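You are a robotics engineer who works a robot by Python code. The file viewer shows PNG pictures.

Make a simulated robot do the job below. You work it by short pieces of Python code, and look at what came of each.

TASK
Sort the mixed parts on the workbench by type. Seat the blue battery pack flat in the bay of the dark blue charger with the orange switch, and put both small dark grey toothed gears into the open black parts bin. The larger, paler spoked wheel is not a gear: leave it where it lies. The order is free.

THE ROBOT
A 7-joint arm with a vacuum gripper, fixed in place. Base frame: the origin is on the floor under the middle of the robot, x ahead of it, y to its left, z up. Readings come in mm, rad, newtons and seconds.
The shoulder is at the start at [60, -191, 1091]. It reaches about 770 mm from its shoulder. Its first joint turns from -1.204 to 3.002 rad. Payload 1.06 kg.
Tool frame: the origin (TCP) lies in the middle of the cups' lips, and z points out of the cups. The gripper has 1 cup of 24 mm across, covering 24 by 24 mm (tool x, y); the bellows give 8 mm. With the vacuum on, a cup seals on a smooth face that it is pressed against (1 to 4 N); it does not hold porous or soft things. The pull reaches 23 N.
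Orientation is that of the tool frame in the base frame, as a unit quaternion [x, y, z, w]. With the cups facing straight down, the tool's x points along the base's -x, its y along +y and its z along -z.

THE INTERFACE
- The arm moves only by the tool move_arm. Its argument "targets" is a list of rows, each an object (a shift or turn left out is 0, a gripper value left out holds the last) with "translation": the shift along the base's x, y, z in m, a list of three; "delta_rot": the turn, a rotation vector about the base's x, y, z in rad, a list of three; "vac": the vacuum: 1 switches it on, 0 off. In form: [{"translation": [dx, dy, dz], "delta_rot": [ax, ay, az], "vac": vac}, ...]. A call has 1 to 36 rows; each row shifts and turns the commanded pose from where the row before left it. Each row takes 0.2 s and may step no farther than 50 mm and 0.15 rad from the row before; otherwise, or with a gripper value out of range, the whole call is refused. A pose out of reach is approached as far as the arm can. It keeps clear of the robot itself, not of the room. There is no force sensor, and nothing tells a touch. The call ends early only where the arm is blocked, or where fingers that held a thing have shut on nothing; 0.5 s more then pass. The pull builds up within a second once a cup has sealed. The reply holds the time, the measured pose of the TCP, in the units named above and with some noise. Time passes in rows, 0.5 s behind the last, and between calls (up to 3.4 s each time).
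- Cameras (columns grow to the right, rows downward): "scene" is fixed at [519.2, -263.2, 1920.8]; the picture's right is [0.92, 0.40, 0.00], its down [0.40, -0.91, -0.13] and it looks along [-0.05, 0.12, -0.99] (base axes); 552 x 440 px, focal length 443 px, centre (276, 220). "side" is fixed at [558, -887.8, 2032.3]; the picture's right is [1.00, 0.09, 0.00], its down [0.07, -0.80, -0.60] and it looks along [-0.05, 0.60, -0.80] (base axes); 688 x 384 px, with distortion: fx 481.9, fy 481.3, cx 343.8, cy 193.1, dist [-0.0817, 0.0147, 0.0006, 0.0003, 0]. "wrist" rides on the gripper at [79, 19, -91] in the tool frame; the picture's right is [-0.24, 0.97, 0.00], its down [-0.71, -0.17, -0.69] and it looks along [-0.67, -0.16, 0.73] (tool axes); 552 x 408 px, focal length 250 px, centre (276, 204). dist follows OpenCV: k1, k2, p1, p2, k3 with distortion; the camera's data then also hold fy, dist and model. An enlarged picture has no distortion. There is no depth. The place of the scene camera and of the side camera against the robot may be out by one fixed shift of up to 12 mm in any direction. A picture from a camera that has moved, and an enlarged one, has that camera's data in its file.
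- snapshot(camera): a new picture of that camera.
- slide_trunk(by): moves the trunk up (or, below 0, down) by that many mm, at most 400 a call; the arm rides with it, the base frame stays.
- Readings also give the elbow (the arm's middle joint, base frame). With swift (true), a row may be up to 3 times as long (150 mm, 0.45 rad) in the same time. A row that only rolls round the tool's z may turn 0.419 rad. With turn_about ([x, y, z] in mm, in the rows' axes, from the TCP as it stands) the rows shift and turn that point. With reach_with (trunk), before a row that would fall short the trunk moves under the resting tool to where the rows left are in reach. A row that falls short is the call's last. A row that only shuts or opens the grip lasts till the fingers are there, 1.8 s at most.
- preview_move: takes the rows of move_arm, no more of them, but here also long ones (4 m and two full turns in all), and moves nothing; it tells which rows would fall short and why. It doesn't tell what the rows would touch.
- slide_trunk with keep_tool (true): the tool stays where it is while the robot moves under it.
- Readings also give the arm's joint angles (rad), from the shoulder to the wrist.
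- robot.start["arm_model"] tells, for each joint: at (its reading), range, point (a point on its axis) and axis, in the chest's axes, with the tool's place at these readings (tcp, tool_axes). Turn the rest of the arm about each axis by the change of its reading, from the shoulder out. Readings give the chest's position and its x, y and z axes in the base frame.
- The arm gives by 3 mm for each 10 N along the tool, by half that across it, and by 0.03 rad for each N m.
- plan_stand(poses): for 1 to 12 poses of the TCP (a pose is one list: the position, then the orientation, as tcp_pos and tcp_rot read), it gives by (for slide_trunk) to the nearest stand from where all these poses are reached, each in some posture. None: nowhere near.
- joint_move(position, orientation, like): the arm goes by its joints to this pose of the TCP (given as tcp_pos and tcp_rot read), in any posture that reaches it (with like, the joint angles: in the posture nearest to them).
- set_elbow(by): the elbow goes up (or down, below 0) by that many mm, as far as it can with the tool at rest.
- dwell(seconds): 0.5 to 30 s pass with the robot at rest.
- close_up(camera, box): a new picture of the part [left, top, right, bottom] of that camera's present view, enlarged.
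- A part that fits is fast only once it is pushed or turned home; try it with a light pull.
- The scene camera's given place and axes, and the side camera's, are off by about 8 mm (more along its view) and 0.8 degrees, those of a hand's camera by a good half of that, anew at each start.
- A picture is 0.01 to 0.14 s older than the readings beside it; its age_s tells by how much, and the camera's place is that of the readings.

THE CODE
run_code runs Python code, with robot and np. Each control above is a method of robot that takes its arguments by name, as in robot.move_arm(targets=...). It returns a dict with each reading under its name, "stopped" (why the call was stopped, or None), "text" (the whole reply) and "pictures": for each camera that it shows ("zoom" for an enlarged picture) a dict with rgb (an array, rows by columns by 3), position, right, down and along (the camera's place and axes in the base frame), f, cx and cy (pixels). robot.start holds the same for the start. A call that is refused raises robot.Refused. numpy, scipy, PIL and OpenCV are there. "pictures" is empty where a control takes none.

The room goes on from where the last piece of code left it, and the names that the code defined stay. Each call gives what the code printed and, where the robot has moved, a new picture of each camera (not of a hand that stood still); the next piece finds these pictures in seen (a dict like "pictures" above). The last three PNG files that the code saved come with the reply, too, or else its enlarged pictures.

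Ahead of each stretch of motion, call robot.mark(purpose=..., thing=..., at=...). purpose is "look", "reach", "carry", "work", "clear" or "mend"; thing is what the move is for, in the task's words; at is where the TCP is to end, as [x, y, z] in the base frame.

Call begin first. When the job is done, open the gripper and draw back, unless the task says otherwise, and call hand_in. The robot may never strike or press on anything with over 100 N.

Request:
begin()

```text
The code runs in /workdir/runs/start0.
t: 0.0
tcp_pos: [334.4, 38.3, 1272.6]
tcp_rot: [0.001, 1.0, 0.0, -0.001]
joint angles: [2.848, 0.14, -1.255, 1.403, 2.384, -2.011, 1.592]
elbow: [262.0, -206.7, 1318.8]
trunk travel left (down, up): [-385.0, 107.0]
chest position: [43.5, 0.2, 1099.8]
chest axes: [[0.8943, -0.0004, -0.4475], [0.0004, 1.0, 0.0], [0.4475, -0.0002, 0.8943]]
at 0 s; pictures: scene, wrist, side
```

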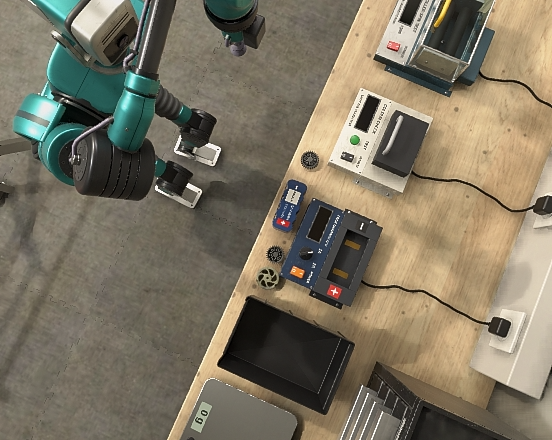

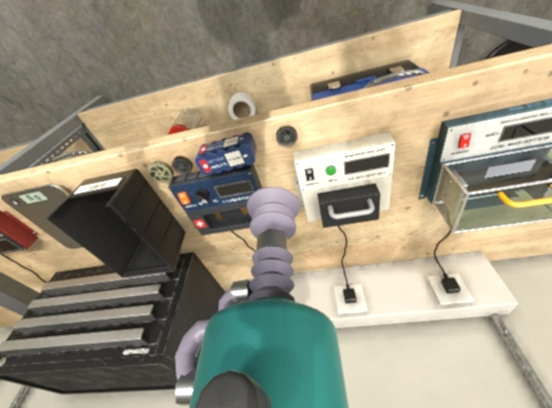

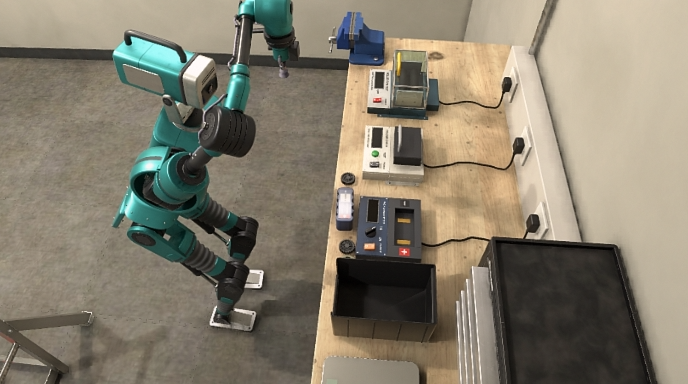

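```python
print(robot.start.keys())
for k,v in robot.start.items():
    if k!='pictures': print(k, v)
for k,p in robot.start['pictures'].items():
    print(k,{a:b for a,b in p.items() if a!='rgb'})
z1=robot.close_up(camera='scene',box=[240,140,400,320])
z2=robot.close_up(camera='side',box=[315,160,445,280])
z3=robot.close_up(camera='wrist',box=[130,110,310,250])
for z in (z1,z2,z3):
    print(z['text']); p=z['pictures']['zoom']; print(p['rgb'].shape,{a:b for a,b in p.items() if a!='rgb'})
```

```text
dict_keys(['stopped', 'text', 't', 'tcp_pos', 'tcp_rot', 'joint angles', 'elbow', 'trunk travel left (down, up)', 'chest position', 'chest axes', 'pictures', 'arm_model'])
stopped None
text t: 0.0
tcp_pos: [334.4, 38.3, 1272.6]
tcp_rot: [0.001, 1.0, 0.0, -0.001]
joint angles: [2.848, 0.14, -1.255, 1.403, 2.384, -2.011, 1.592]
elbow: [262.0, -206.7, 1318.8]
trunk travel left (down, up): [-385.0, 107.0]
chest position: [43.5, 0.2, 1099.8]
chest axes: [[0.8943, -0.0004, -0.4475], [0.0004, 1.0, 0.0], [0.4475, -0.0002, 0.8943]]
t 0.0
tcp_pos [334.4, 38.3, 1272.6]
tcp_rot [0.001, 1.0, 0.0, -0.001]
joint angles [2.848, 0.14, -1.255, 1.403, 2.384, -2.011, 1.592]
elbow [262.0, -206.7, 1318.8]
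trunk travel left (down, up) [-385.0, 107.0]
chest position [43.5, 0.2, 1099.8]
chest axes [[0.8943, -0.0004, -0.4475], [0.0004, 1.0, 0.0], [0.4475, -0.0002, 0.8943]]
arm_model {'at': [2.8489, 0.13945, -1.25559, 1.40237, 2.38482, -2.0101, 1.59191], 'range': [[-1.15192, 2.96706], [-0.40143, 2.56563], [-2.56563, 2.56563], [0.03491, 2.51327], [-2.86234, 2.86234], [-2.00713, 2.00713], [-3.00197, 3.00197]], 'point': [[20.0, -124.4, 0.0], [20.0, -191.4, 0.0], [45.9, -204.0, 85.8], [98.8, -206.3, 292.2], [89.6, -134.2, 351.1], [103.5, 38.4, 448.1], [128.1, 38.4, 398.9]], 'axis': [[0.0, -1.0, 0.0], [0.9575, 0.0, -0.2885], [0.2857, -0.139, 0.9482], [-0.9227, -0.307, 0.233], [-0.2072, 0.9049, 0.3719], [0.8941, 0.0208, 0.4475], [0.4476, 0.0, -0.8943]], 'slides': [False, False, False, False, False, False, False], 'tcp': [185.4, 38.4, 284.4], 'tool_axes': [[-0.8943, 0.0004, -0.4476], [0.0003, 1.0, 0.0002], [0.4476, 0.0, -0.8943]]}
scene {'position': array([ 519.2, -263.2, 1920.8]), 'right': array([0.9161, 0.4009, 0.    ]), 'down': array([ 0.3976, -0.9087, -0.1274]), 'along': array([-0.0511,  0.1167, -0.9919]), 'f': 443.2, 'cx': 276.0, 'cy': 220.0, 'age_s': 0.134}
wrist {'position': array([ 255.5,   57.4, 1361.7]), 'right': array([ 0.2369,  0.9716, -0.    ]), 'down': array([ 0.7072, -0.1724,  0.6857]), 'along': array([ 0.6661, -0.1624, -0.7279]), 'f': 249.9, 'cx': 276.0, 'cy': 204.0, 'age_s': 0.128}
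side {'position': array([ 558. , -887.8, 2032.3]), 'right': array([0.9963, 0.086 , 0.    ]), 'down': array([ 0.0687, -0.7954, -0.6022]), 'along': array([-0.0518,  0.5999, -0.7984]), 'f': 481.9, 'cx': 343.8, 'cy': 193.1, 'fy': 481.3, 'dist': array([-0.0817,  0.0147,  0.0006,  0.0003,  0.    ]), 'model': 'radial', 'age_s': 0.113}
2.44 times; it has an f, cx and cy of its own
(440, 552, 3) {'position': array([ 519.2, -263.2, 1920.8]), 'right': array([0.9161, 0.4009, 0.    ]), 'down': array([ 0.3976, -0.9087, -0.1274]), 'along': array([-0.0511,  0.1167, -0.9919]), 'f': 1083.4, 'cx': 168.4, 'cy': 195.6, 'age_s': 0.134}
3.17 times; it has an f, cx and cy of its own
(382, 688, 3) {'position': array([ 558. , -887.8, 2032.3]), 'right': array([0.9963, 0.086 , 0.    ]), 'down': array([ 0.0687, -0.7954, -0.6022]), 'along': array([-0.0518,  0.5999, -0.7984]), 'f': 1525.6, 'cx': 228.6, 'cy': 105.2, 'age_s': 0.113}
2.91 times; it has an f, cx and cy of its own
(408, 552, 3) {'position': array([ 255.5,   57.4, 1361.7]), 'right': array([ 0.2369,  0.9716, -0.    ]), 'down': array([ 0.7072, -0.1724,  0.6857]), 'along': array([ 0.6661, -0.1624, -0.7279]), 'f': 728.4, 'cx': 439.2, 'cy': 273.9, 'age_s': 0.128}
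at 0 s; pictures: 002_zoom.png, 003_zoom.png, 004_zoom.png
```

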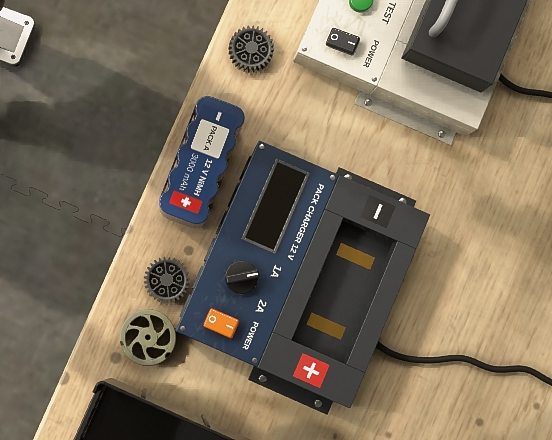

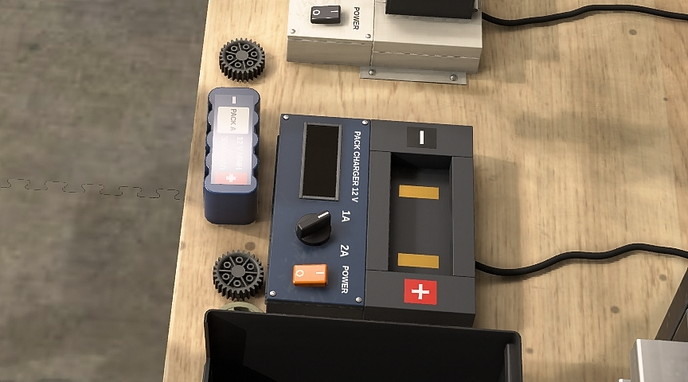

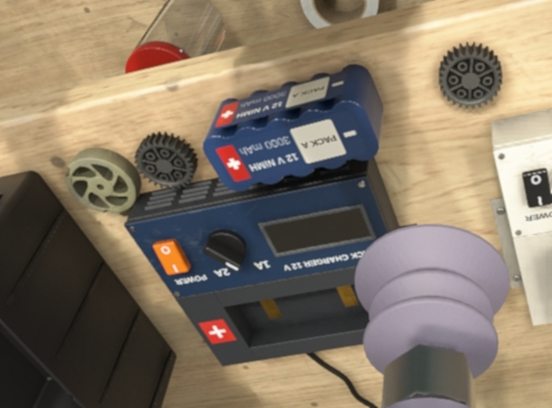

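```python
from PIL import Image, ImageDraw
import cv2
Z={}
def cu(name,cam,box,scale=2):
    z=robot.close_up(camera=cam,box=box); p=z['pictures']['zoom']; Z[name]=p
    im=Image.fromarray(p['rgb']); im=im.resize((im.width*scale,im.height*scale),Image.BICUBIC); im.save(name+'.png')
    print(name,z['text'],p['rgb'].shape,p['f'],p['cx'],p['cy'])
    return p
cu('sc_b','scene',[250,168,342,241])
cu('si_b','side',[300,172,414,236])
cu('wr_b','wrist',[180,120,272,188])
```

```text
sc_b 6.00 times; it has an f, cx and cy of its own (440, 552, 3) 2659.3 156.0 313.0
si_b 5.95 times; it has an f, cx and cy of its own (382, 688, 3) 2868.3 265.0 126.1
wr_b 6.00 times; it has an f, cx and cy of its own (408, 552, 3) 1499.5 576.0 504.0
at 0 s; pictures: sc_b.png, si_b.png, wr_b.png
```

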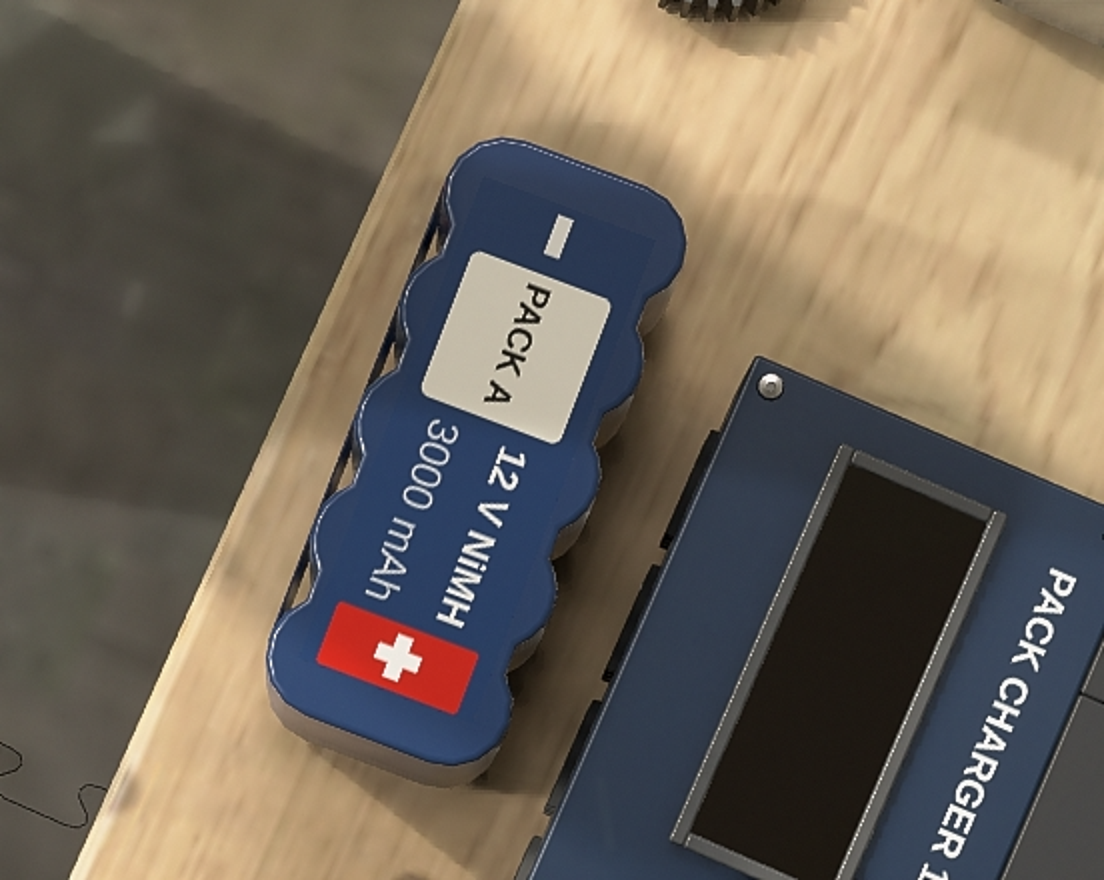

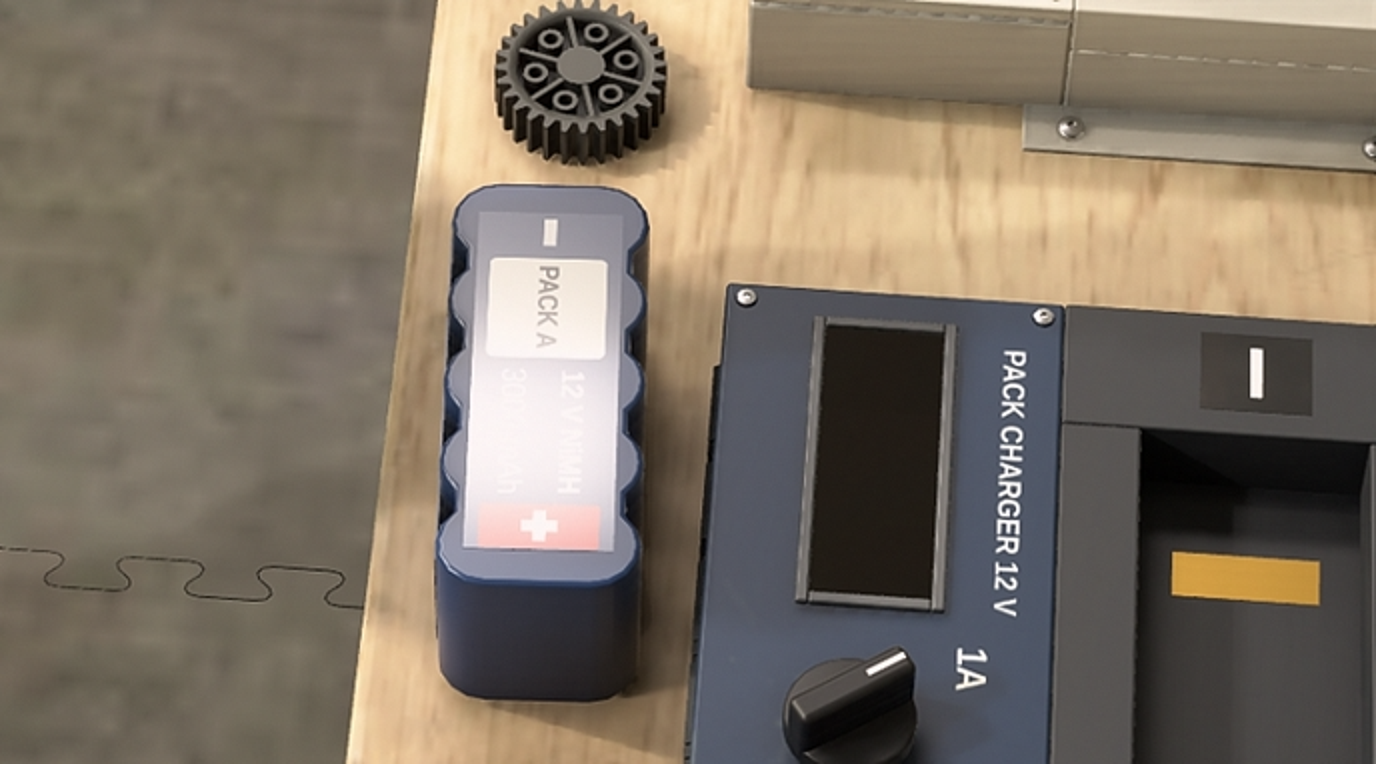

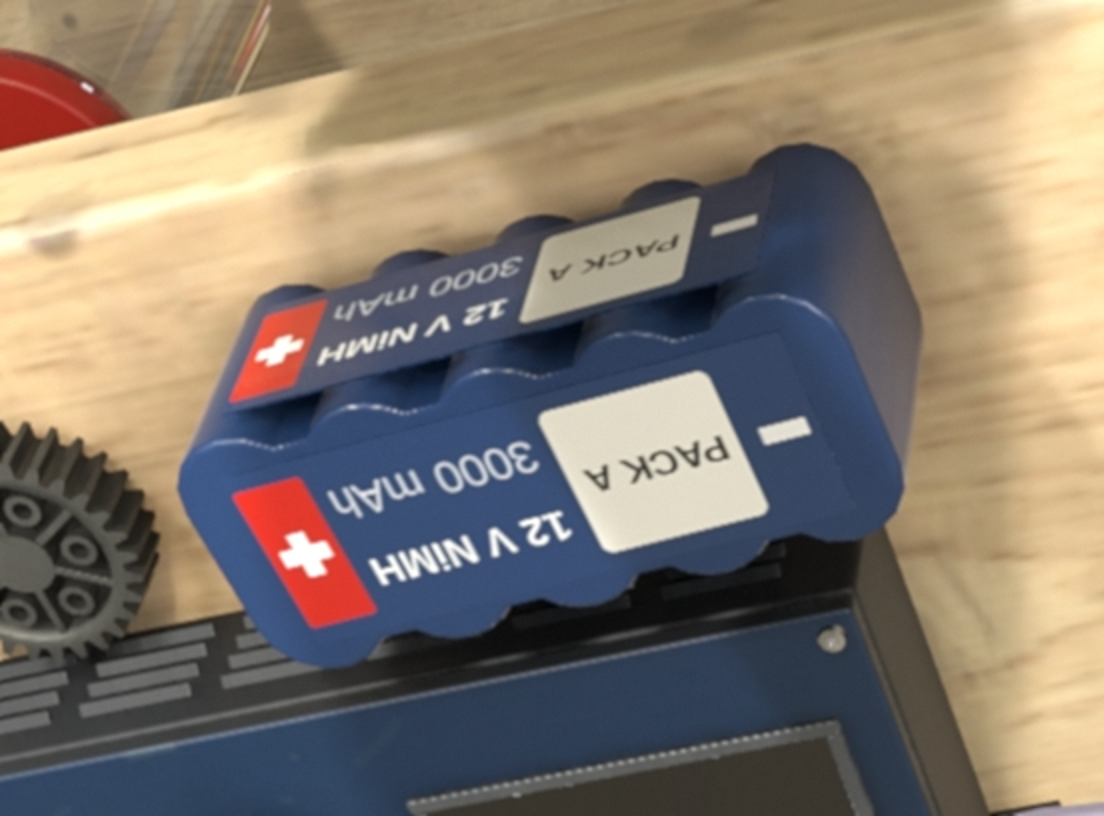

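```python
cu('sc_c','scene',[272,195,400,311])
cu('si_c','side',[330,192,444,266])
cu('wr_c','wrist',[165,160,275,240])
```

```text
sc_c 3.79 times; it has an f, cx and cy of its own (440, 552, 3) 1681.2 48.4 94.8
si_c 5.13 times; it has an f, cx and cy of its own (382, 688, 3) 2473.2 120.9 5.6
wr_c 5.02 times; it has an f, cx and cy of its own (408, 552, 3) 1254.2 557.0 224.1
at 0 s; pictures: sc_c.png, si_c.png, wr_c.png
```

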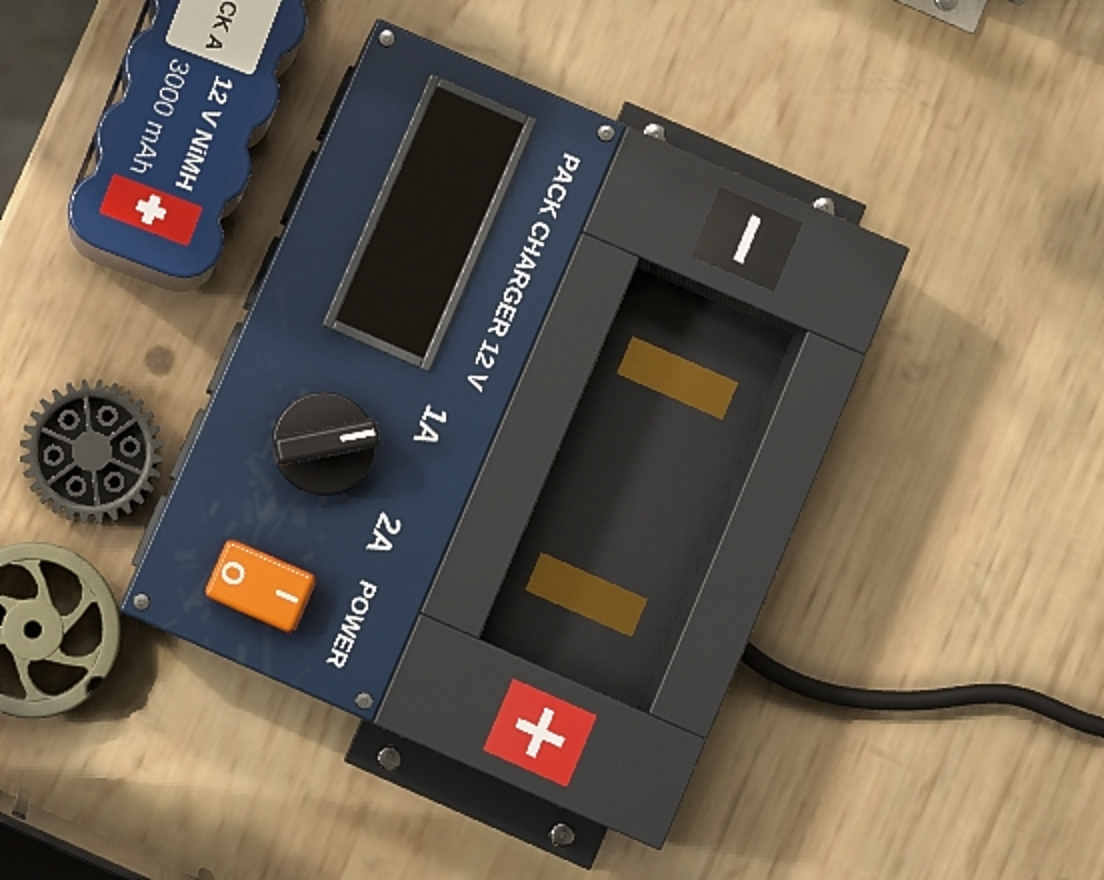

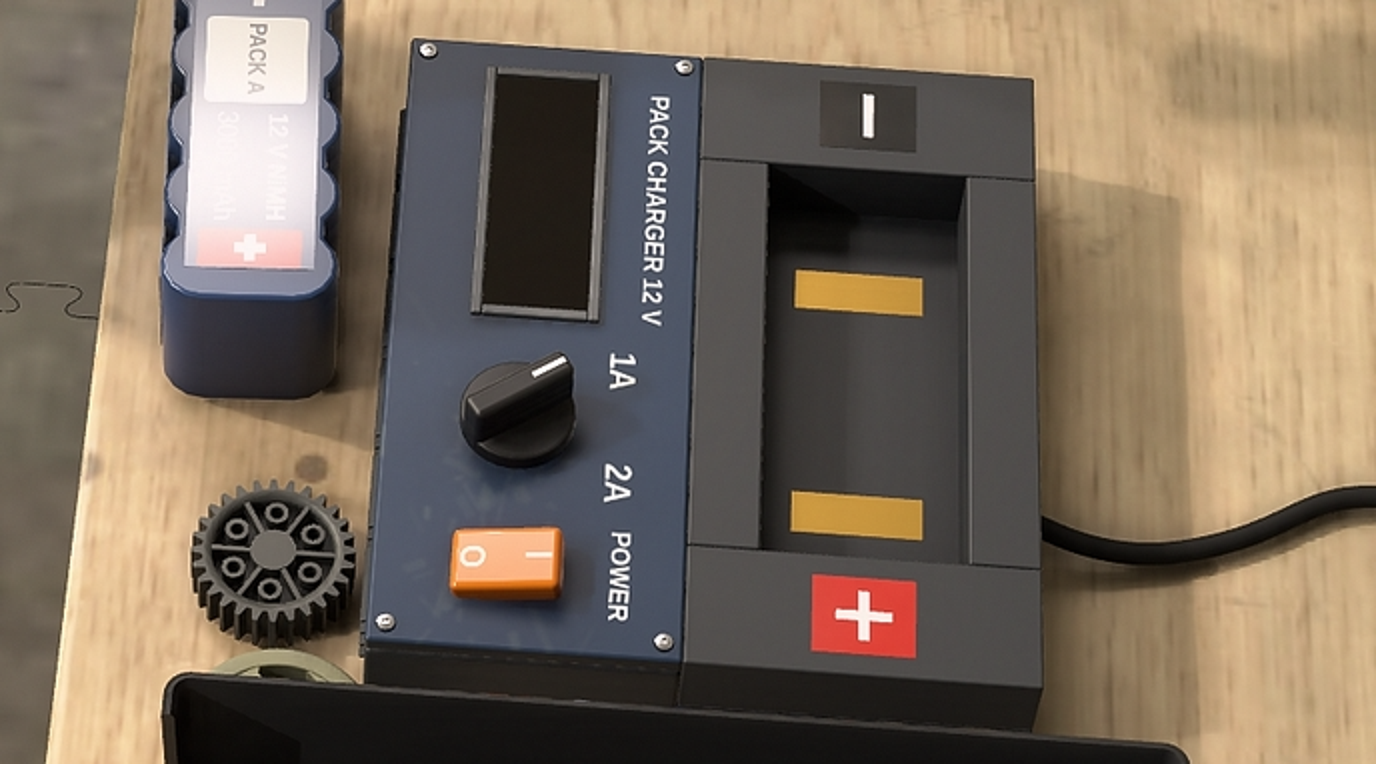

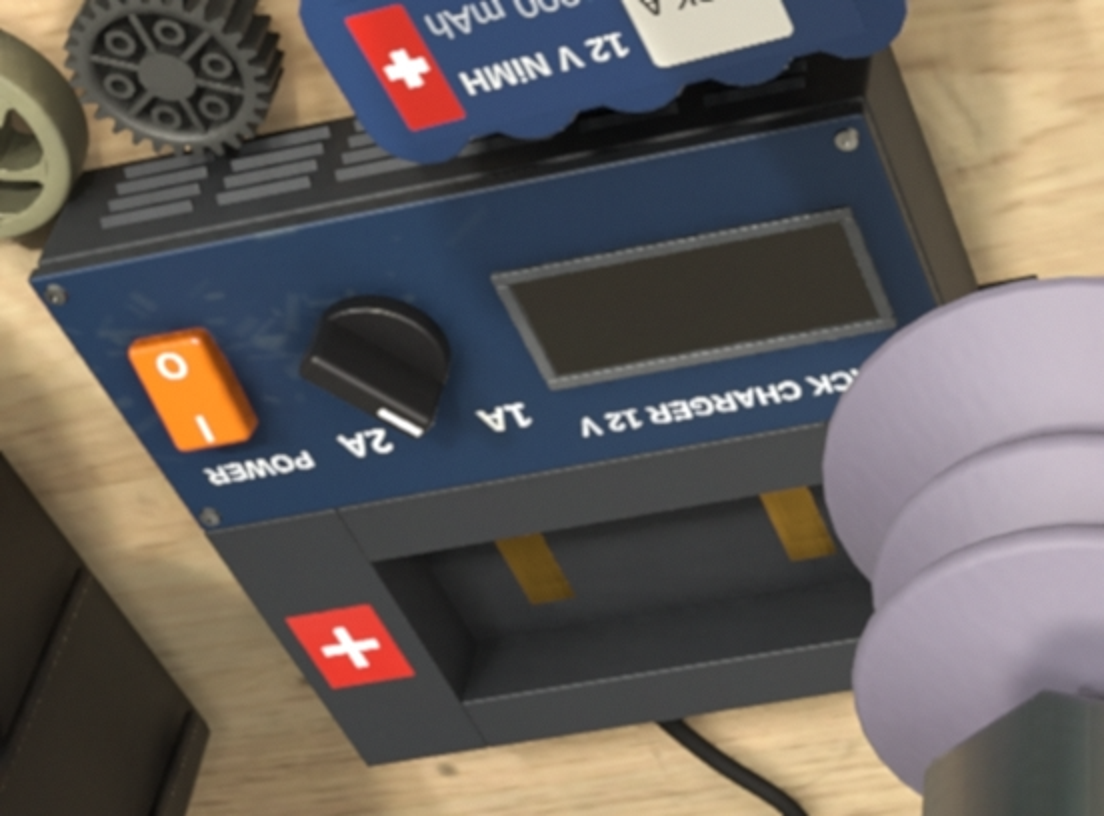

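```python
cu('sc_g1','scene',[280,120,372,193])
cu('sc_g2','scene',[230,232,322,305])
cu('wr_g1','wrist',[260,115,352,183])
```

```text
sc_g1 6.00 times; it has an f, cx and cy of its own (440, 552, 3) 2659.3 -24.0 601.0
sc_g2 6.00 times; it has an f, cx and cy of its own (440, 552, 3) 2659.3 276.0 -71.0
wr_g1 6.00 times; it has an f, cx and cy of its own (408, 552, 3) 1499.5 96.0 534.0
at 0 s; pictures: sc_g1.png, sc_g2.png, wr_g1.png
```

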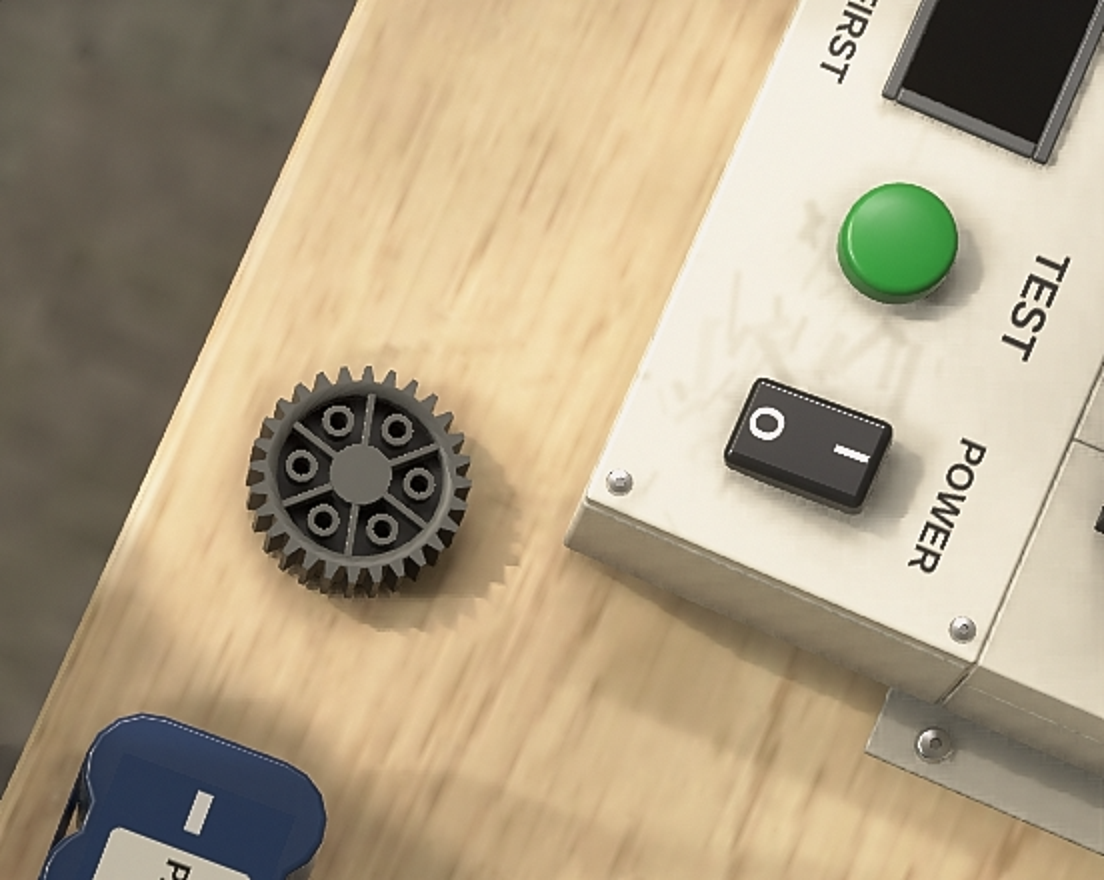

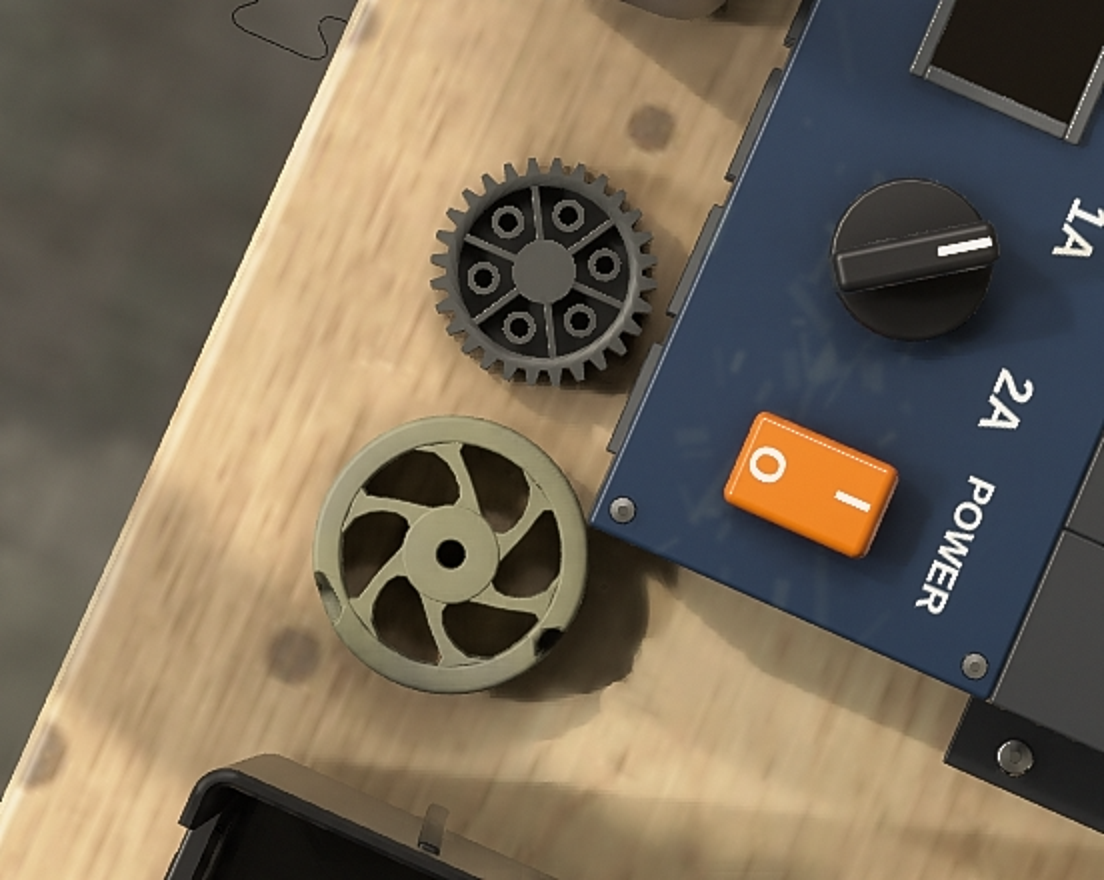

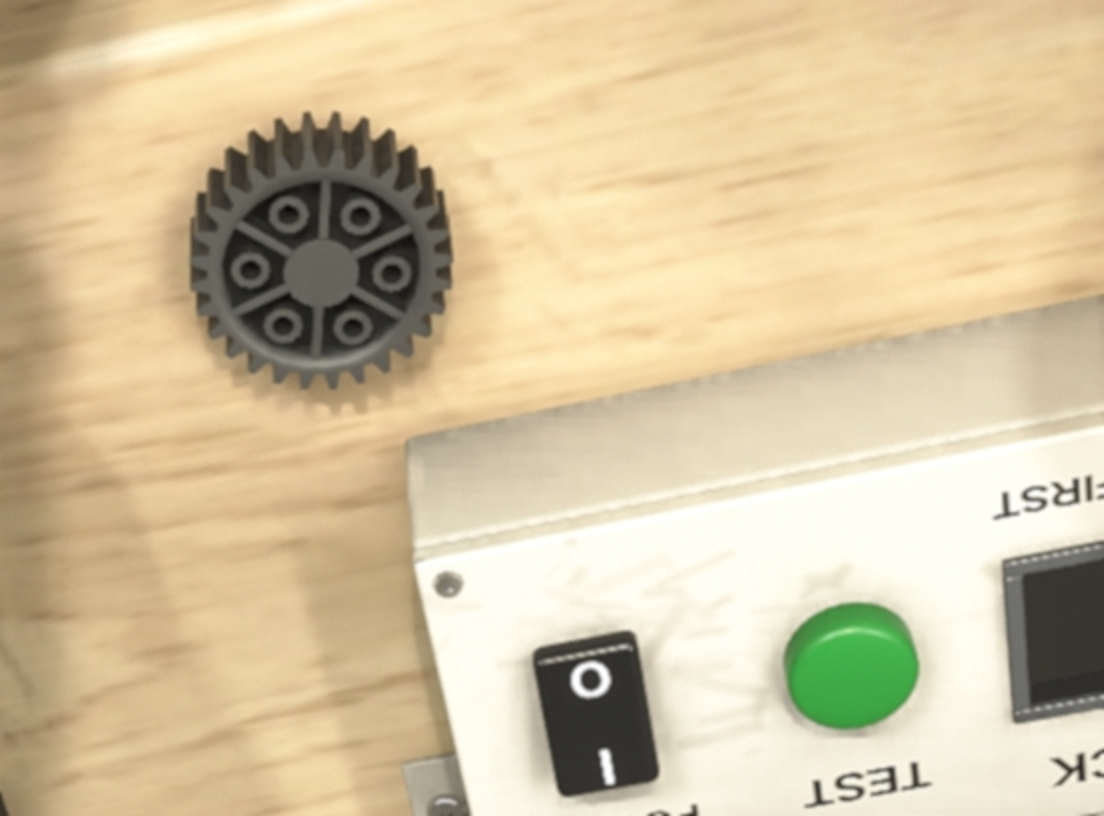

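```python
cu('sc_t','scene',[190,0,282,73])
cu('si_t','side',[228,30,342,94])
cu('wr_t','wrist',[200,170,352,282])
```

```text
sc_t 6.00 times; it has an f, cx and cy of its own (440, 552, 3) 2659.3 516.0 1320.0
si_t 5.78 times; it has an f, cx and cy of its own (382, 688, 3) 2783.1 688.6 957.4
wr_t 3.63 times; it has an f, cx and cy of its own (408, 552, 3) 907.6 276.0 124.1
at 0 s; pictures: sc_t.png, si_t.png, wr_t.png
```

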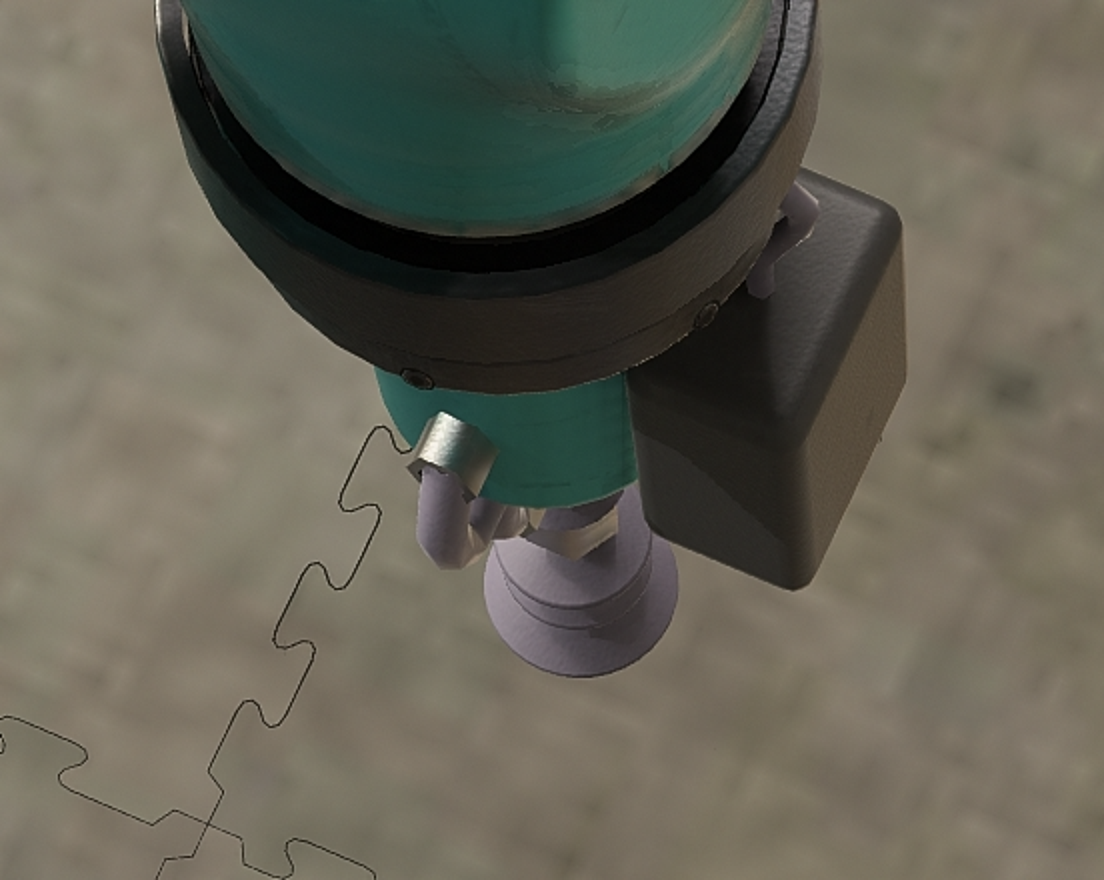

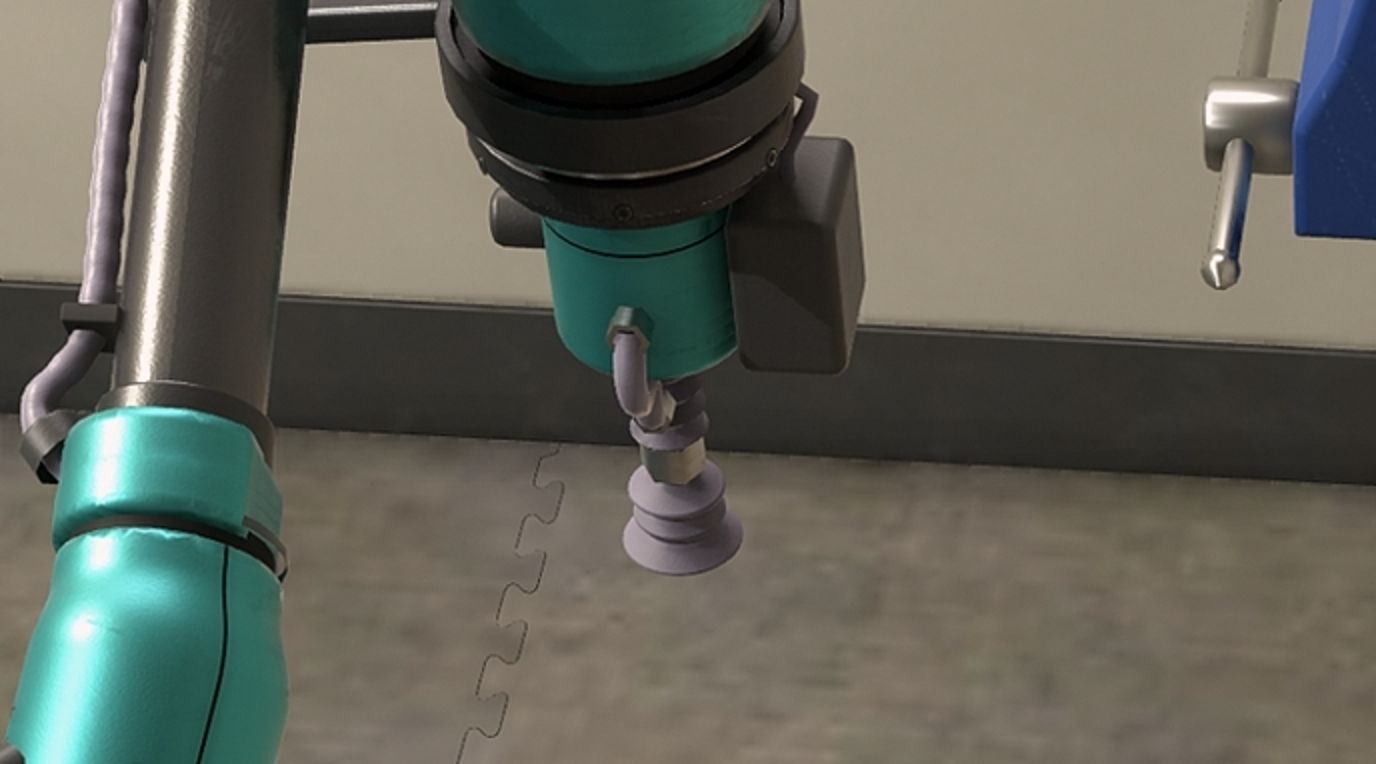

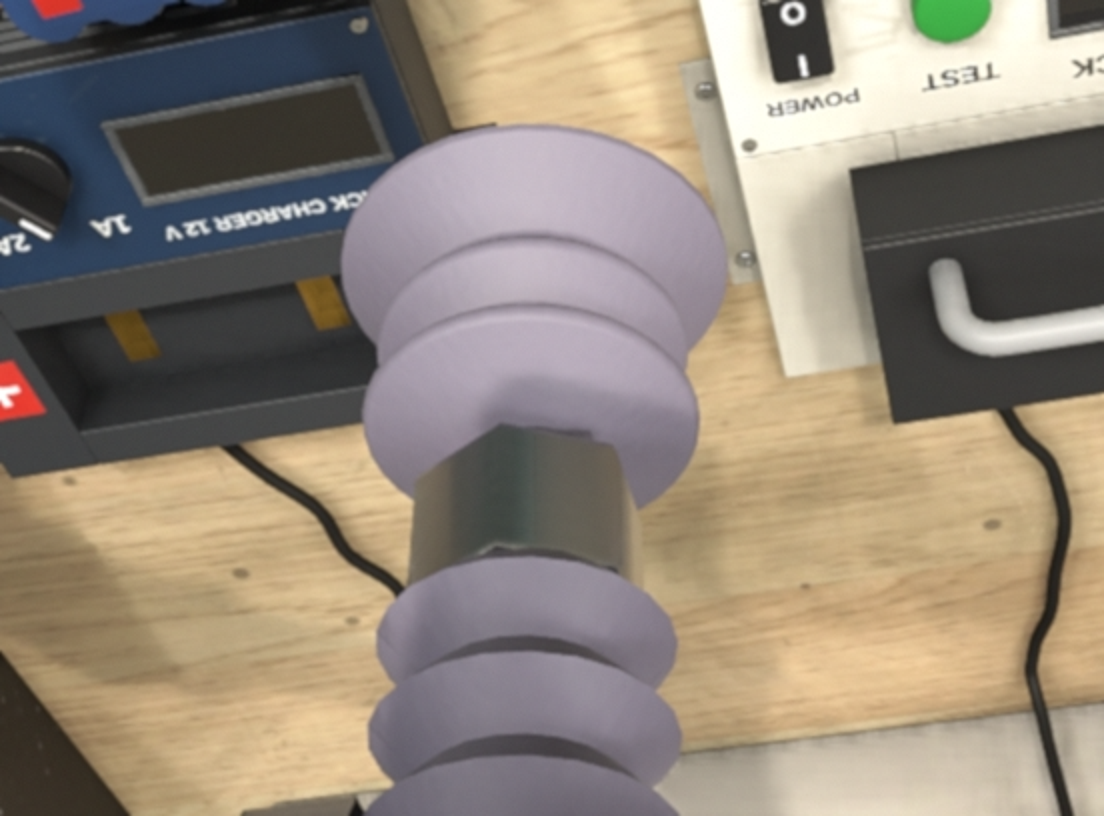

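```python
cu('sc_bin','scene',[200,280,380,424])
cu('si_bin','side',[305,245,485,350])
cu('wr_bin','wrist',[40,160,210,286])
```

```text
sc_bin 3.06 times; it has an f, cx and cy of its own (440, 552, 3) 1354.3 233.2 -183.3
si_bin 3.56 times; it has an f, cx and cy of its own (382, 688, 3) 1715.1 158.6 -185.4
wr_bin 3.24 times; it has an f, cx and cy of its own (408, 552, 3) 809.3 765.0 142.5
at 0 s; pictures: sc_bin.png, si_bin.png, wr_bin.png
```

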